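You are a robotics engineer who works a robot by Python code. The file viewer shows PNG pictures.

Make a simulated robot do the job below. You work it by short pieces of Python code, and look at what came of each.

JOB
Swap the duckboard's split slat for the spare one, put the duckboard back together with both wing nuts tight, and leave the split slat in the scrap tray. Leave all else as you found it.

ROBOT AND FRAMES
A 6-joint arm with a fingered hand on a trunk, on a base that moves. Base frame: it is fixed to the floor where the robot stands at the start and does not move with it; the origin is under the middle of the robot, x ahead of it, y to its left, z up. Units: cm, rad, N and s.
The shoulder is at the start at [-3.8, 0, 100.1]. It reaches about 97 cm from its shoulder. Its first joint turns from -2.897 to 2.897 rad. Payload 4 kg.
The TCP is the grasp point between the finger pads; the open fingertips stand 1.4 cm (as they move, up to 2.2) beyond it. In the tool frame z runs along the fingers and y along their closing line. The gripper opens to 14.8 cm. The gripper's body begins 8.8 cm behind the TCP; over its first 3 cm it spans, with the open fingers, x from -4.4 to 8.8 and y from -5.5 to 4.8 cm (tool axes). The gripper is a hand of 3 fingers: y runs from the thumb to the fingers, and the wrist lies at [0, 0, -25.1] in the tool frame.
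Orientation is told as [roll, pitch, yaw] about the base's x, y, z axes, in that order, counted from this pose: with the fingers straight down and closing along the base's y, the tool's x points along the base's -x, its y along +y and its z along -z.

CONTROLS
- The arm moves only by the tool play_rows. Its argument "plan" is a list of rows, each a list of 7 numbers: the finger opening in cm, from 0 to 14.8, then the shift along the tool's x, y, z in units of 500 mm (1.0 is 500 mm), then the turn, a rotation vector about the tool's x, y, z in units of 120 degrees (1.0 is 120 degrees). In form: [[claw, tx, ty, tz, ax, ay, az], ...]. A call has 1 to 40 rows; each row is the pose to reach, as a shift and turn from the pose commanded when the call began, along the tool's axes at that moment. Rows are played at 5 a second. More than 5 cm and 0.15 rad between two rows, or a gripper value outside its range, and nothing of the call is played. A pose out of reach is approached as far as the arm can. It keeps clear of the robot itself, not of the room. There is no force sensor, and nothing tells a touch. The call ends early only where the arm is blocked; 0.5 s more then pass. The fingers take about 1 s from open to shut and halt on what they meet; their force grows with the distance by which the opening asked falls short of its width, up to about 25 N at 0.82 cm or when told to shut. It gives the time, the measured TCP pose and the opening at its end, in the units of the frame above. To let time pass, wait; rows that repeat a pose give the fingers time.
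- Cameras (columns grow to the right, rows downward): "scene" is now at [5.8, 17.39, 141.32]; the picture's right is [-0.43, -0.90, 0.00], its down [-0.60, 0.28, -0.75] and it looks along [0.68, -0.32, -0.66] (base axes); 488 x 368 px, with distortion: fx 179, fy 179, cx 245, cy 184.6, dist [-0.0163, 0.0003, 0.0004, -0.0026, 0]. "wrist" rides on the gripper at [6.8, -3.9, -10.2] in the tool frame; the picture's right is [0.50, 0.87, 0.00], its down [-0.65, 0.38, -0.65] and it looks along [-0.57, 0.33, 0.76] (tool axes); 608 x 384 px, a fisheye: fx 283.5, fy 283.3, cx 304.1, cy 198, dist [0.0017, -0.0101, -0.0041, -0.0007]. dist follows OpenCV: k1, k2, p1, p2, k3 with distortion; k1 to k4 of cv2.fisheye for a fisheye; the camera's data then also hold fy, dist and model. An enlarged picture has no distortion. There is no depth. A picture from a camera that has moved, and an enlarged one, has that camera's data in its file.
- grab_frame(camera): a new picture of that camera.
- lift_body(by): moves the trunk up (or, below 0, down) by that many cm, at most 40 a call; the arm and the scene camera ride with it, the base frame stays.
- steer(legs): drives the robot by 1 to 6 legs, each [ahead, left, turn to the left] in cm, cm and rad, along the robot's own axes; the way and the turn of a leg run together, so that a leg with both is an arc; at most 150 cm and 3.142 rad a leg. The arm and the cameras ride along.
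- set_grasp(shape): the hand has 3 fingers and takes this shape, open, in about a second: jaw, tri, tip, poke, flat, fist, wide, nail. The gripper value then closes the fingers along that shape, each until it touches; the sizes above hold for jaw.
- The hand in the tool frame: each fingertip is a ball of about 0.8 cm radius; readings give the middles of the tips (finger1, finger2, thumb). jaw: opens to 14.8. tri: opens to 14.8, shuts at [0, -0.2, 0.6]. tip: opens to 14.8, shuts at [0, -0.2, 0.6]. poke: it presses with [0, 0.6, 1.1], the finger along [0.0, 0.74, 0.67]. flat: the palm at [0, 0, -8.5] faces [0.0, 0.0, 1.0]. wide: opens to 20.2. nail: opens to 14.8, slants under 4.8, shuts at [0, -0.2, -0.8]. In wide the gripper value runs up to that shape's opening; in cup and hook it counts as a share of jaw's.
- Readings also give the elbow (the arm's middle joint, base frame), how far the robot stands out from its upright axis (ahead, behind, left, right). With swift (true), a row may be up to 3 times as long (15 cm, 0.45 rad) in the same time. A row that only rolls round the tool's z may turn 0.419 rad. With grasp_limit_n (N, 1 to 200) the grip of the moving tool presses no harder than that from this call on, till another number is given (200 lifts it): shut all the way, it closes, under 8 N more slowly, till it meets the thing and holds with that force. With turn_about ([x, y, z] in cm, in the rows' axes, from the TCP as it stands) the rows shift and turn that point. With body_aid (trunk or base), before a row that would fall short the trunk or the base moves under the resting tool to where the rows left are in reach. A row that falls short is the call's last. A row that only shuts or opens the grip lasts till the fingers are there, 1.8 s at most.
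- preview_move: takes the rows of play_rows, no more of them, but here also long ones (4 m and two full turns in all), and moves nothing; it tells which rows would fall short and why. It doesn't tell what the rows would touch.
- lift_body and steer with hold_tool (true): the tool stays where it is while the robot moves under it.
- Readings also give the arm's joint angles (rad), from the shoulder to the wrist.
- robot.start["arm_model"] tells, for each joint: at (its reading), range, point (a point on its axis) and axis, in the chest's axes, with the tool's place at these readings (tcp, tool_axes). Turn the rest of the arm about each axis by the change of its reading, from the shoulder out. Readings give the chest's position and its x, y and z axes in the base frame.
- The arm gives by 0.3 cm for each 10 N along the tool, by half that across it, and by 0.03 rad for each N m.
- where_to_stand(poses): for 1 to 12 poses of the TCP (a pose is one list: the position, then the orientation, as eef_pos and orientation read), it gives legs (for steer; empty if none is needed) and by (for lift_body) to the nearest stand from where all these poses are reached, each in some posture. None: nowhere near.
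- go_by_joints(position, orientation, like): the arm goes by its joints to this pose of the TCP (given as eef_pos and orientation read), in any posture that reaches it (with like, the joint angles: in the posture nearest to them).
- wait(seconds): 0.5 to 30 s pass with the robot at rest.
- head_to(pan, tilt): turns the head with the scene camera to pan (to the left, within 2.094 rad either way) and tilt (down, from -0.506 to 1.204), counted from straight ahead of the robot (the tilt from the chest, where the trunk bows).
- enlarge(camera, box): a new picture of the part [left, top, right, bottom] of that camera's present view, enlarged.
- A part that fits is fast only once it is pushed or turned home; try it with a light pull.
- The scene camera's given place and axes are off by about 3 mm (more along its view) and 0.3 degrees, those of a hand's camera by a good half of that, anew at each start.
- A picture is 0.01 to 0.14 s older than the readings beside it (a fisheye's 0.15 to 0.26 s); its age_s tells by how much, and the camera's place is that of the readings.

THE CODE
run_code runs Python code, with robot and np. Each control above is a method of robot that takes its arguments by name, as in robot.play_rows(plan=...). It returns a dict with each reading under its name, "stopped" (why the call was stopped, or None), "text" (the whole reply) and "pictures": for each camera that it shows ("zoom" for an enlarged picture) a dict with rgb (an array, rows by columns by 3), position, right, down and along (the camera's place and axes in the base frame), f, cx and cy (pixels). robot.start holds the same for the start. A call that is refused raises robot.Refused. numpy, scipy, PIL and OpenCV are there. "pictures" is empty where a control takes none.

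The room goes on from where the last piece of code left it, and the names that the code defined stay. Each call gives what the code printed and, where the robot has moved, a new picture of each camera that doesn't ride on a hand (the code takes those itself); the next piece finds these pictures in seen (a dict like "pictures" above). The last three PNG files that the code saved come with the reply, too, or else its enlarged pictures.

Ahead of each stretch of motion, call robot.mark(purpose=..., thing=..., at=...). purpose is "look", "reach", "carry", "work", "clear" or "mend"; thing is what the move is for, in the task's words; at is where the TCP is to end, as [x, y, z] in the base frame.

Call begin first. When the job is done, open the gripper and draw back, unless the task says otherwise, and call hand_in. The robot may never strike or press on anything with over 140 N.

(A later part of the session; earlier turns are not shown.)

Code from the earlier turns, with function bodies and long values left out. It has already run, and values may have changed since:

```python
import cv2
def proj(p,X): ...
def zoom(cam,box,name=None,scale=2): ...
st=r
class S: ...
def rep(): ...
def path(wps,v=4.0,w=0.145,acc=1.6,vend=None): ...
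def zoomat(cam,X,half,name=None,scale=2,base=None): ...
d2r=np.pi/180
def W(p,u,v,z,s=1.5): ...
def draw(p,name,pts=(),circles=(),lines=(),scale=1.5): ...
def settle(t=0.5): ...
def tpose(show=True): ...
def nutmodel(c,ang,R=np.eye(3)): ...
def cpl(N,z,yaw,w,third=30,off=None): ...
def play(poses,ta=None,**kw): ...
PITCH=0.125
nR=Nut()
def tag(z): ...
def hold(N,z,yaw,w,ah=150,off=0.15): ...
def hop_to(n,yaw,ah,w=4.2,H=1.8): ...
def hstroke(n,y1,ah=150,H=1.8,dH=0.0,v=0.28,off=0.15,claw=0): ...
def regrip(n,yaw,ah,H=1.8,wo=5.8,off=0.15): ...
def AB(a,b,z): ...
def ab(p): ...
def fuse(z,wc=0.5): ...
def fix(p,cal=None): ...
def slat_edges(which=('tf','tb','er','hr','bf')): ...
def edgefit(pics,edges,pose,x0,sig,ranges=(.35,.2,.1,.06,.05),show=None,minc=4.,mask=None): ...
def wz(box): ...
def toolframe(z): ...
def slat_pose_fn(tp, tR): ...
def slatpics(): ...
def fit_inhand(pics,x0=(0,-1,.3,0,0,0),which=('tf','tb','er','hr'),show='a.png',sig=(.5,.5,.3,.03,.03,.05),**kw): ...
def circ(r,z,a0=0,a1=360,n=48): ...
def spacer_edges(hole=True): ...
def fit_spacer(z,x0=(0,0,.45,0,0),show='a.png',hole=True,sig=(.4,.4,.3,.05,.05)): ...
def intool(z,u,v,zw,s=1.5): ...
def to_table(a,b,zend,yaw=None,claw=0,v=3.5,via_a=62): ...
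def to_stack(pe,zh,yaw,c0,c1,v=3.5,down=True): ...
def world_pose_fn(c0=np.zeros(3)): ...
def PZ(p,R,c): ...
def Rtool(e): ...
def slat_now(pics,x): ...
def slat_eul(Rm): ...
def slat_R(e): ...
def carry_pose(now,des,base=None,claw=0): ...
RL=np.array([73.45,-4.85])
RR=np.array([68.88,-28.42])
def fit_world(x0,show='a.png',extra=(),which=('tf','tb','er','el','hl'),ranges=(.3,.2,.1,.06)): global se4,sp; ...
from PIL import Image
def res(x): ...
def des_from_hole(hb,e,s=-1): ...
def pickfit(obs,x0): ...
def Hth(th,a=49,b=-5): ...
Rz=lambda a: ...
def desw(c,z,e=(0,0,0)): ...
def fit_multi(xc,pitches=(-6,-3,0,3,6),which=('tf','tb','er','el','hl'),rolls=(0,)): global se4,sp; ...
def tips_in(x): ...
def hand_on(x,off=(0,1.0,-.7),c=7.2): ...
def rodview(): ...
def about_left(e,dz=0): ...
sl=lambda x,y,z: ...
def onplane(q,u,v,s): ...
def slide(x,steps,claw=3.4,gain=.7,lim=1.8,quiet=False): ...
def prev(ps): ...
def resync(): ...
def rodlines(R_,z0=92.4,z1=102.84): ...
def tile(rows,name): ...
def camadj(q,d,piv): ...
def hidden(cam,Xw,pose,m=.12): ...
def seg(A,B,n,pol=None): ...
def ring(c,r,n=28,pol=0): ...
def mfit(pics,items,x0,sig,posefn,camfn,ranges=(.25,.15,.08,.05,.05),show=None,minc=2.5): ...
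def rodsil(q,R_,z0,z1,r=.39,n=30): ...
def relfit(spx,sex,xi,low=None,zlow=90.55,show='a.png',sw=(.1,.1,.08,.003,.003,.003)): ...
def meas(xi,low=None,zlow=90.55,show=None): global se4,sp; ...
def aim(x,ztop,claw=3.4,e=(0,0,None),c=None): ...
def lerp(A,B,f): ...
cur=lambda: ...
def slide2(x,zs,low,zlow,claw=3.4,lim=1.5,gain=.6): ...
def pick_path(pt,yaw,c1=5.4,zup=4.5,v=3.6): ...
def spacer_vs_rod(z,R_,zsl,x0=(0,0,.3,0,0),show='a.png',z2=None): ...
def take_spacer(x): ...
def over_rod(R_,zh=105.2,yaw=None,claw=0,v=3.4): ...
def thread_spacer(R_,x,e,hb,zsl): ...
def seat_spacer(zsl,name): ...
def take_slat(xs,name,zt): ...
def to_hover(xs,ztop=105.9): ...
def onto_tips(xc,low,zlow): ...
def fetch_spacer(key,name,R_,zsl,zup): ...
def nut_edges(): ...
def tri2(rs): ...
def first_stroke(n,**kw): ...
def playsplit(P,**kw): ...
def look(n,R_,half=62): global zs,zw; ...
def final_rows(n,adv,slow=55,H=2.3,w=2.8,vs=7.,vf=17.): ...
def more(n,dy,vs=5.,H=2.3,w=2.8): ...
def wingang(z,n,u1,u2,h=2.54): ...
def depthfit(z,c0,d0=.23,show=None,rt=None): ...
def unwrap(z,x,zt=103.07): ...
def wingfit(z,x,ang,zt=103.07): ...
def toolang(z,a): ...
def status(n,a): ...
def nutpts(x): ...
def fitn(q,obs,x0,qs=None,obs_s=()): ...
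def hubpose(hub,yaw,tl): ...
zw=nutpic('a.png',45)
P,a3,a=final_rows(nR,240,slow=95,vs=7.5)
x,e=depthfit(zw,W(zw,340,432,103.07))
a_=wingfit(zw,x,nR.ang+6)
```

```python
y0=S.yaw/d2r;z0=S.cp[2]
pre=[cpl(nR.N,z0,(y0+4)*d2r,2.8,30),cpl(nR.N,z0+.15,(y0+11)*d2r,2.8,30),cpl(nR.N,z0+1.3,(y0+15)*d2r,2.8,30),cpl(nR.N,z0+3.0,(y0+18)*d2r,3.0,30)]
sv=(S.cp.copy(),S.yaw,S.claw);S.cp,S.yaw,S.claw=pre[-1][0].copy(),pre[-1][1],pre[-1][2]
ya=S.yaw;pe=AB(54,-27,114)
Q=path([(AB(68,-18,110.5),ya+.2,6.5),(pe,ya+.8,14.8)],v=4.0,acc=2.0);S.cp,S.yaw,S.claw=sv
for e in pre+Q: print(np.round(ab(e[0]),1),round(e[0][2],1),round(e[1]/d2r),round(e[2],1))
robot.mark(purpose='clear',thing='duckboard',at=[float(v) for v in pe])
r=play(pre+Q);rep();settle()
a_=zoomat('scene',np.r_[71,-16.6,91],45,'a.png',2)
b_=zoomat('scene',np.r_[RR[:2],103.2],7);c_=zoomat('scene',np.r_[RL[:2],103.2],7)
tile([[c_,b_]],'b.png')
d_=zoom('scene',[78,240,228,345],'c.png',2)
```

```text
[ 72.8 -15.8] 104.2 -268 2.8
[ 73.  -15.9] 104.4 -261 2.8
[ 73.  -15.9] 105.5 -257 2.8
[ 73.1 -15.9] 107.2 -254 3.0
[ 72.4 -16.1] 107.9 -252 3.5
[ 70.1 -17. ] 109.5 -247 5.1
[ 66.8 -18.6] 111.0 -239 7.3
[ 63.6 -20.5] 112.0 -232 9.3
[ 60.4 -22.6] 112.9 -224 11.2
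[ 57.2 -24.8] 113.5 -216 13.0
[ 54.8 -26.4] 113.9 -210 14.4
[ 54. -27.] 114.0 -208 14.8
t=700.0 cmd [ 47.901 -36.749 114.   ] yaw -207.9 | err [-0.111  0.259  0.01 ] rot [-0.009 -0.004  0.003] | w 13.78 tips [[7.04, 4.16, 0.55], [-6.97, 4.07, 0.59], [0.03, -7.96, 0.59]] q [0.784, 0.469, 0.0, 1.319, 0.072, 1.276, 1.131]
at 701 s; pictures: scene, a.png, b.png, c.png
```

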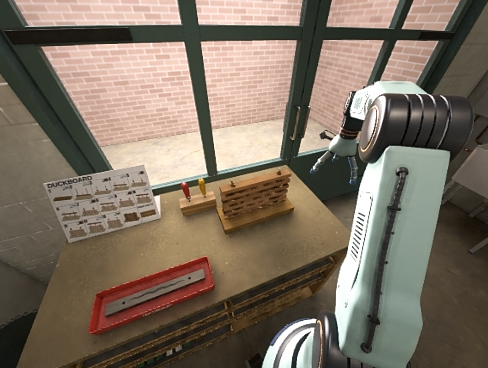

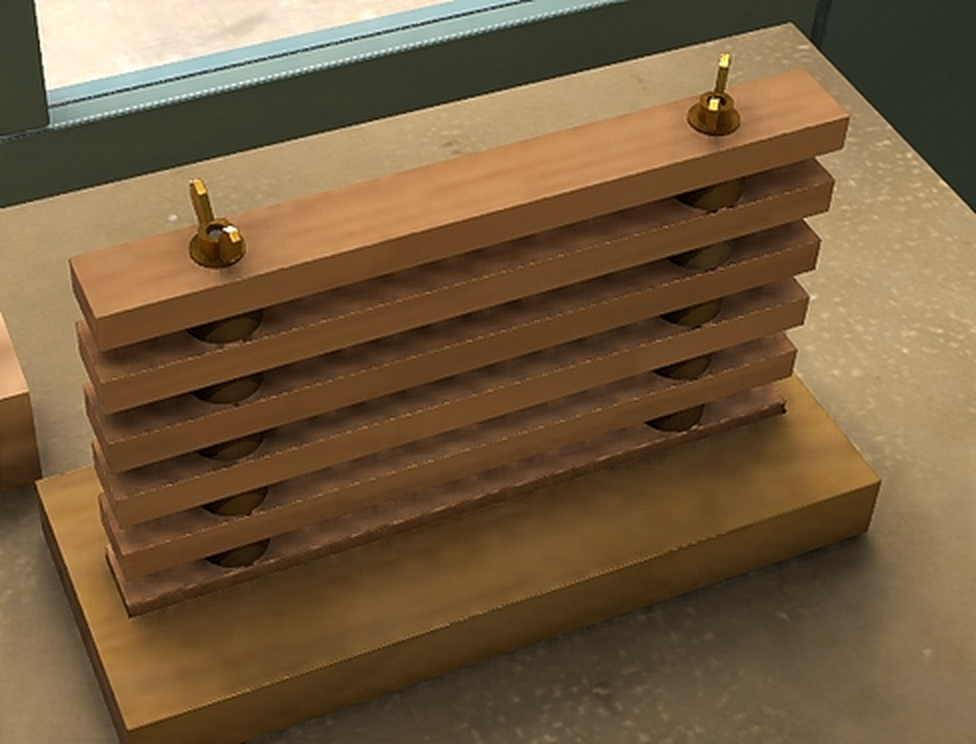

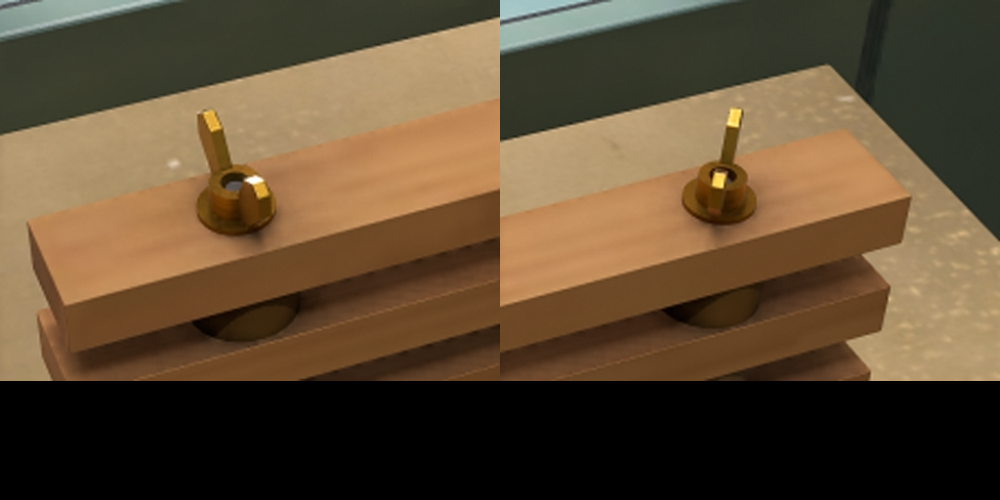

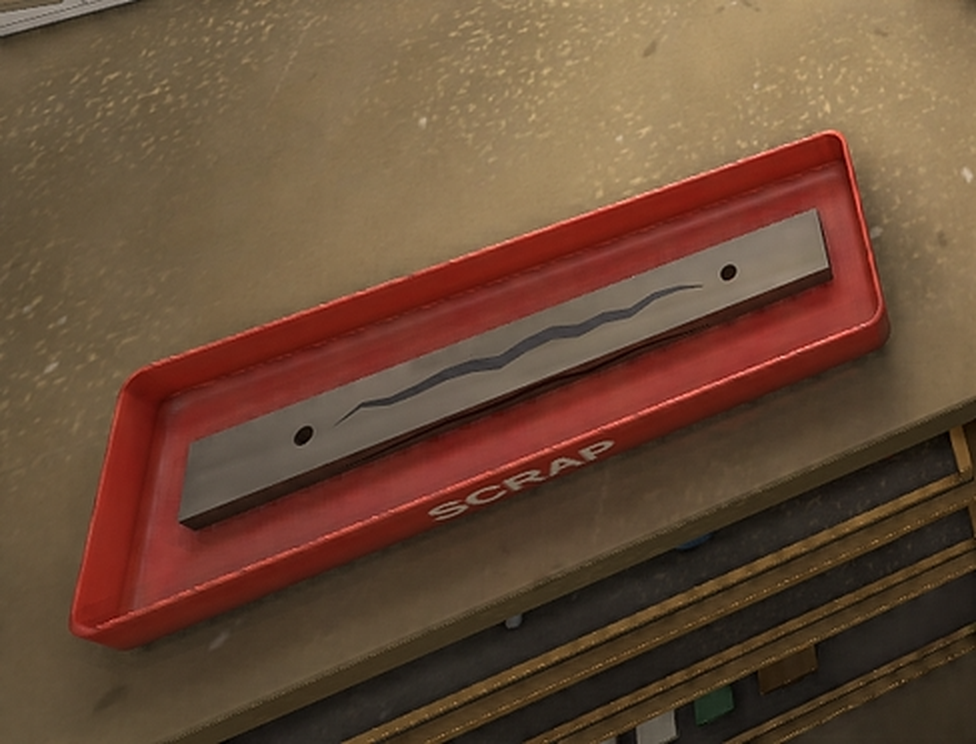

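```python
draw(c_,'l.png',scale=2,**nutmodel([73.48,-4.78,101.91],-6.3*d2r));draw(b_,'r.png',scale=2,**nutmodel([68.93,-28.28,101.91],-50.3*d2r))
Image.fromarray(np.concatenate([np.array(Image.open('l.png')),np.array(Image.open('r.png'))],1)).save('a.png')
s_now=robot.grab_frame(camera='scene')['pictures']['scene'];s_0=robot.start['pictures']['scene']
def top(p,zz=79.):
    aa,bb=np.meshgrid(np.linspace(105,35,490),np.linspace(85,-45,910),indexing='ij')
    X=np.array(AB(0,0,zz))+aa.reshape(-1,1)*(np.array(AB(1,0,0)))+bb.reshape(-1,1)*np.array(AB(0,1,0));u=proj(p,X)
    return cv2.remap(np.asarray(p['rgb']).astype(np.uint8),u[:,0].reshape(aa.shape).astype(np.float32),u[:,1].reshape(aa.shape).astype(np.float32),cv2.INTER_CUBIC)
Image.fromarray(np.concatenate([top(s_0),top(s_now)],0)).save('b.png')
print(st['gripper_width'])
```

```text
14.72
at 701 s; pictures: r.png, a.png, b.png
```

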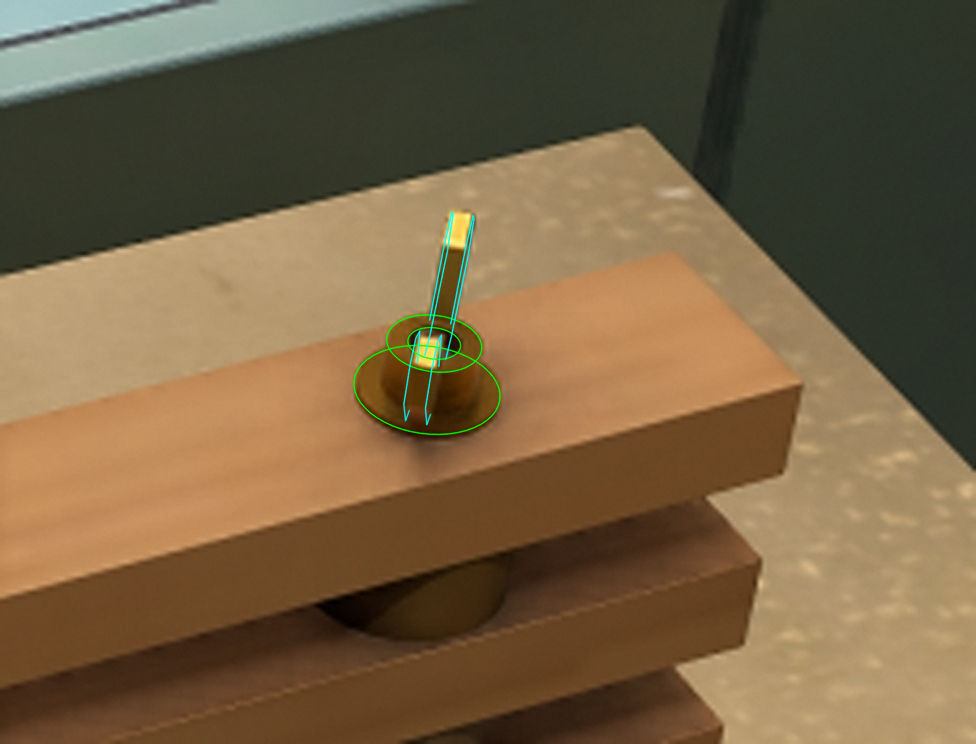

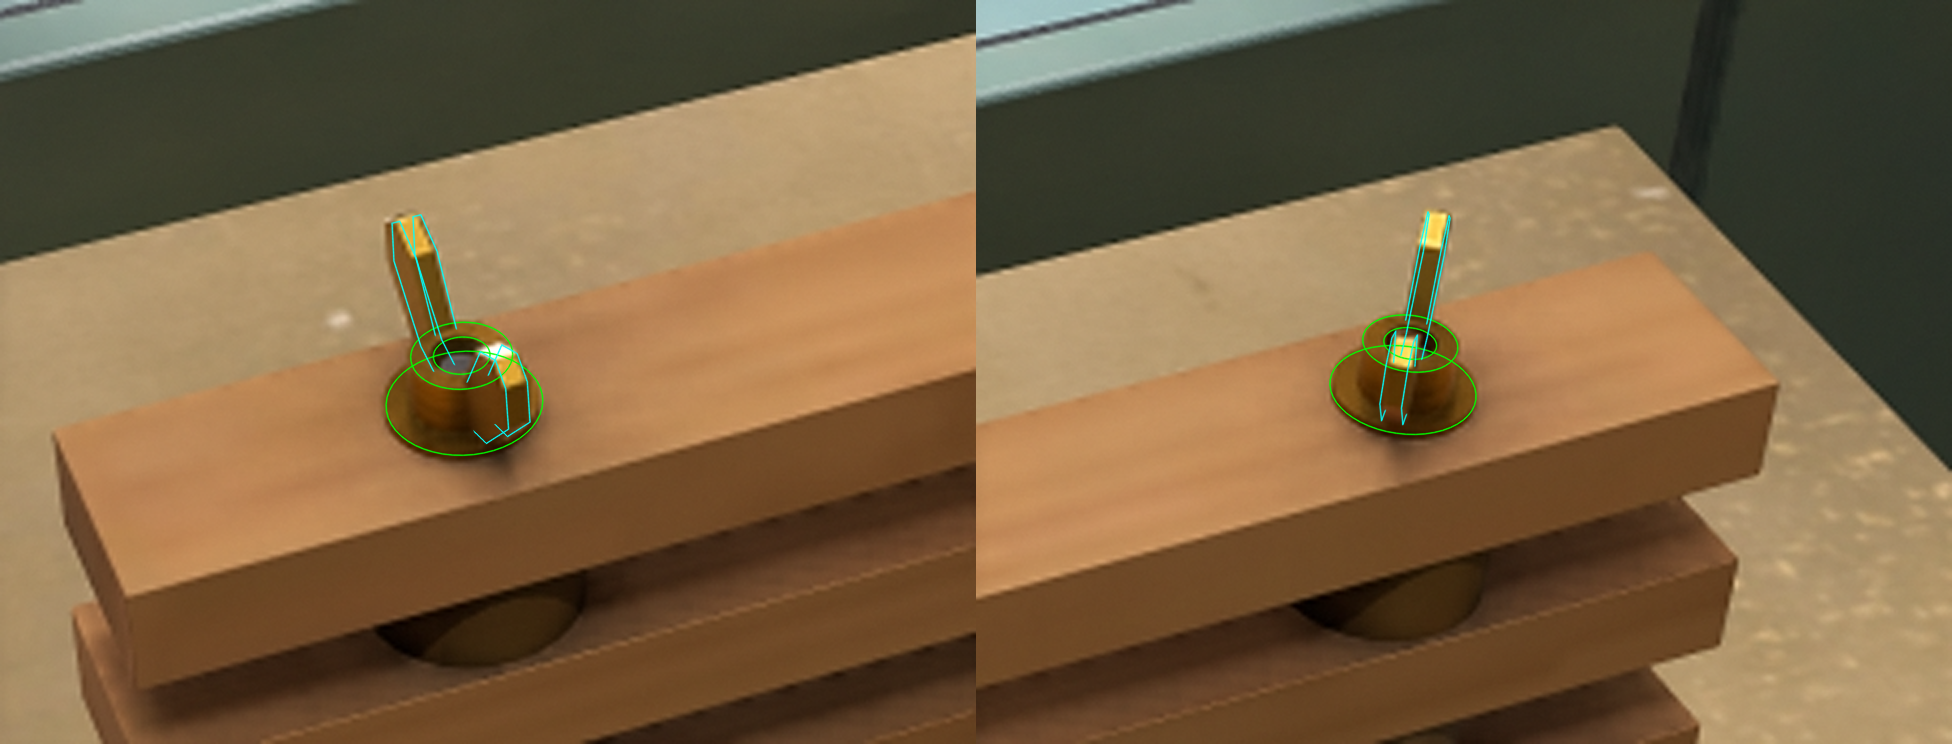

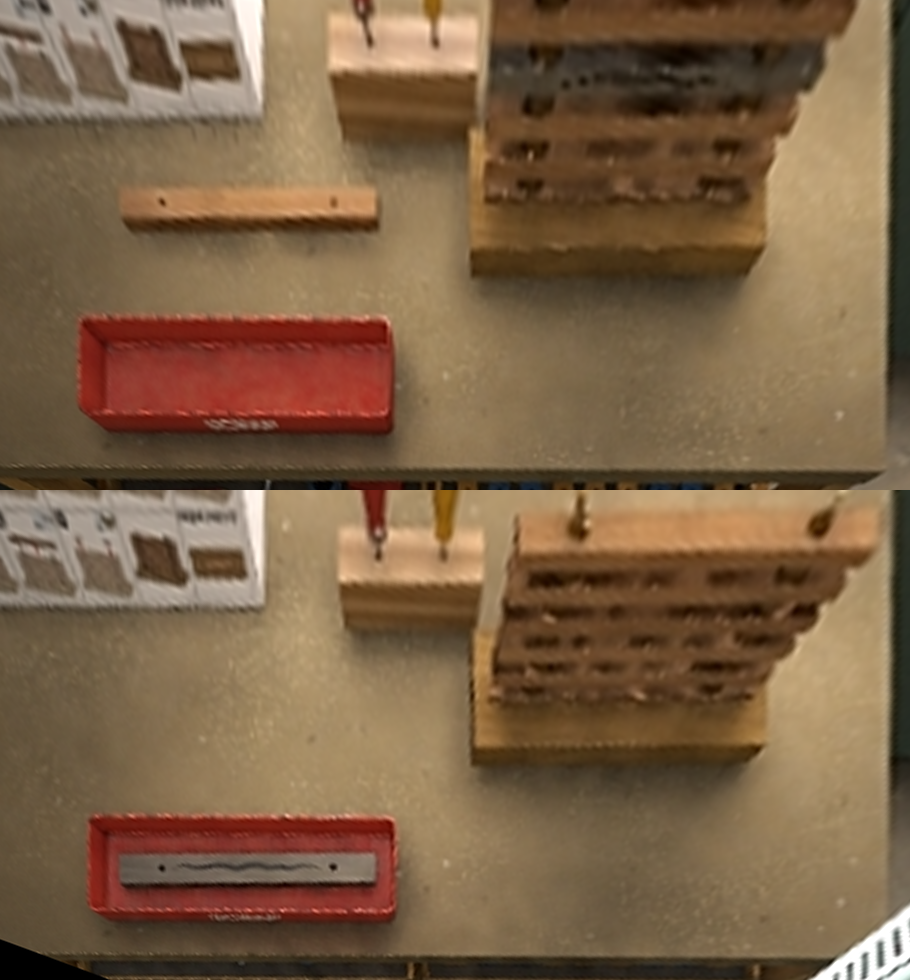

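Request:
hand_in()

```text
Handed in.
```

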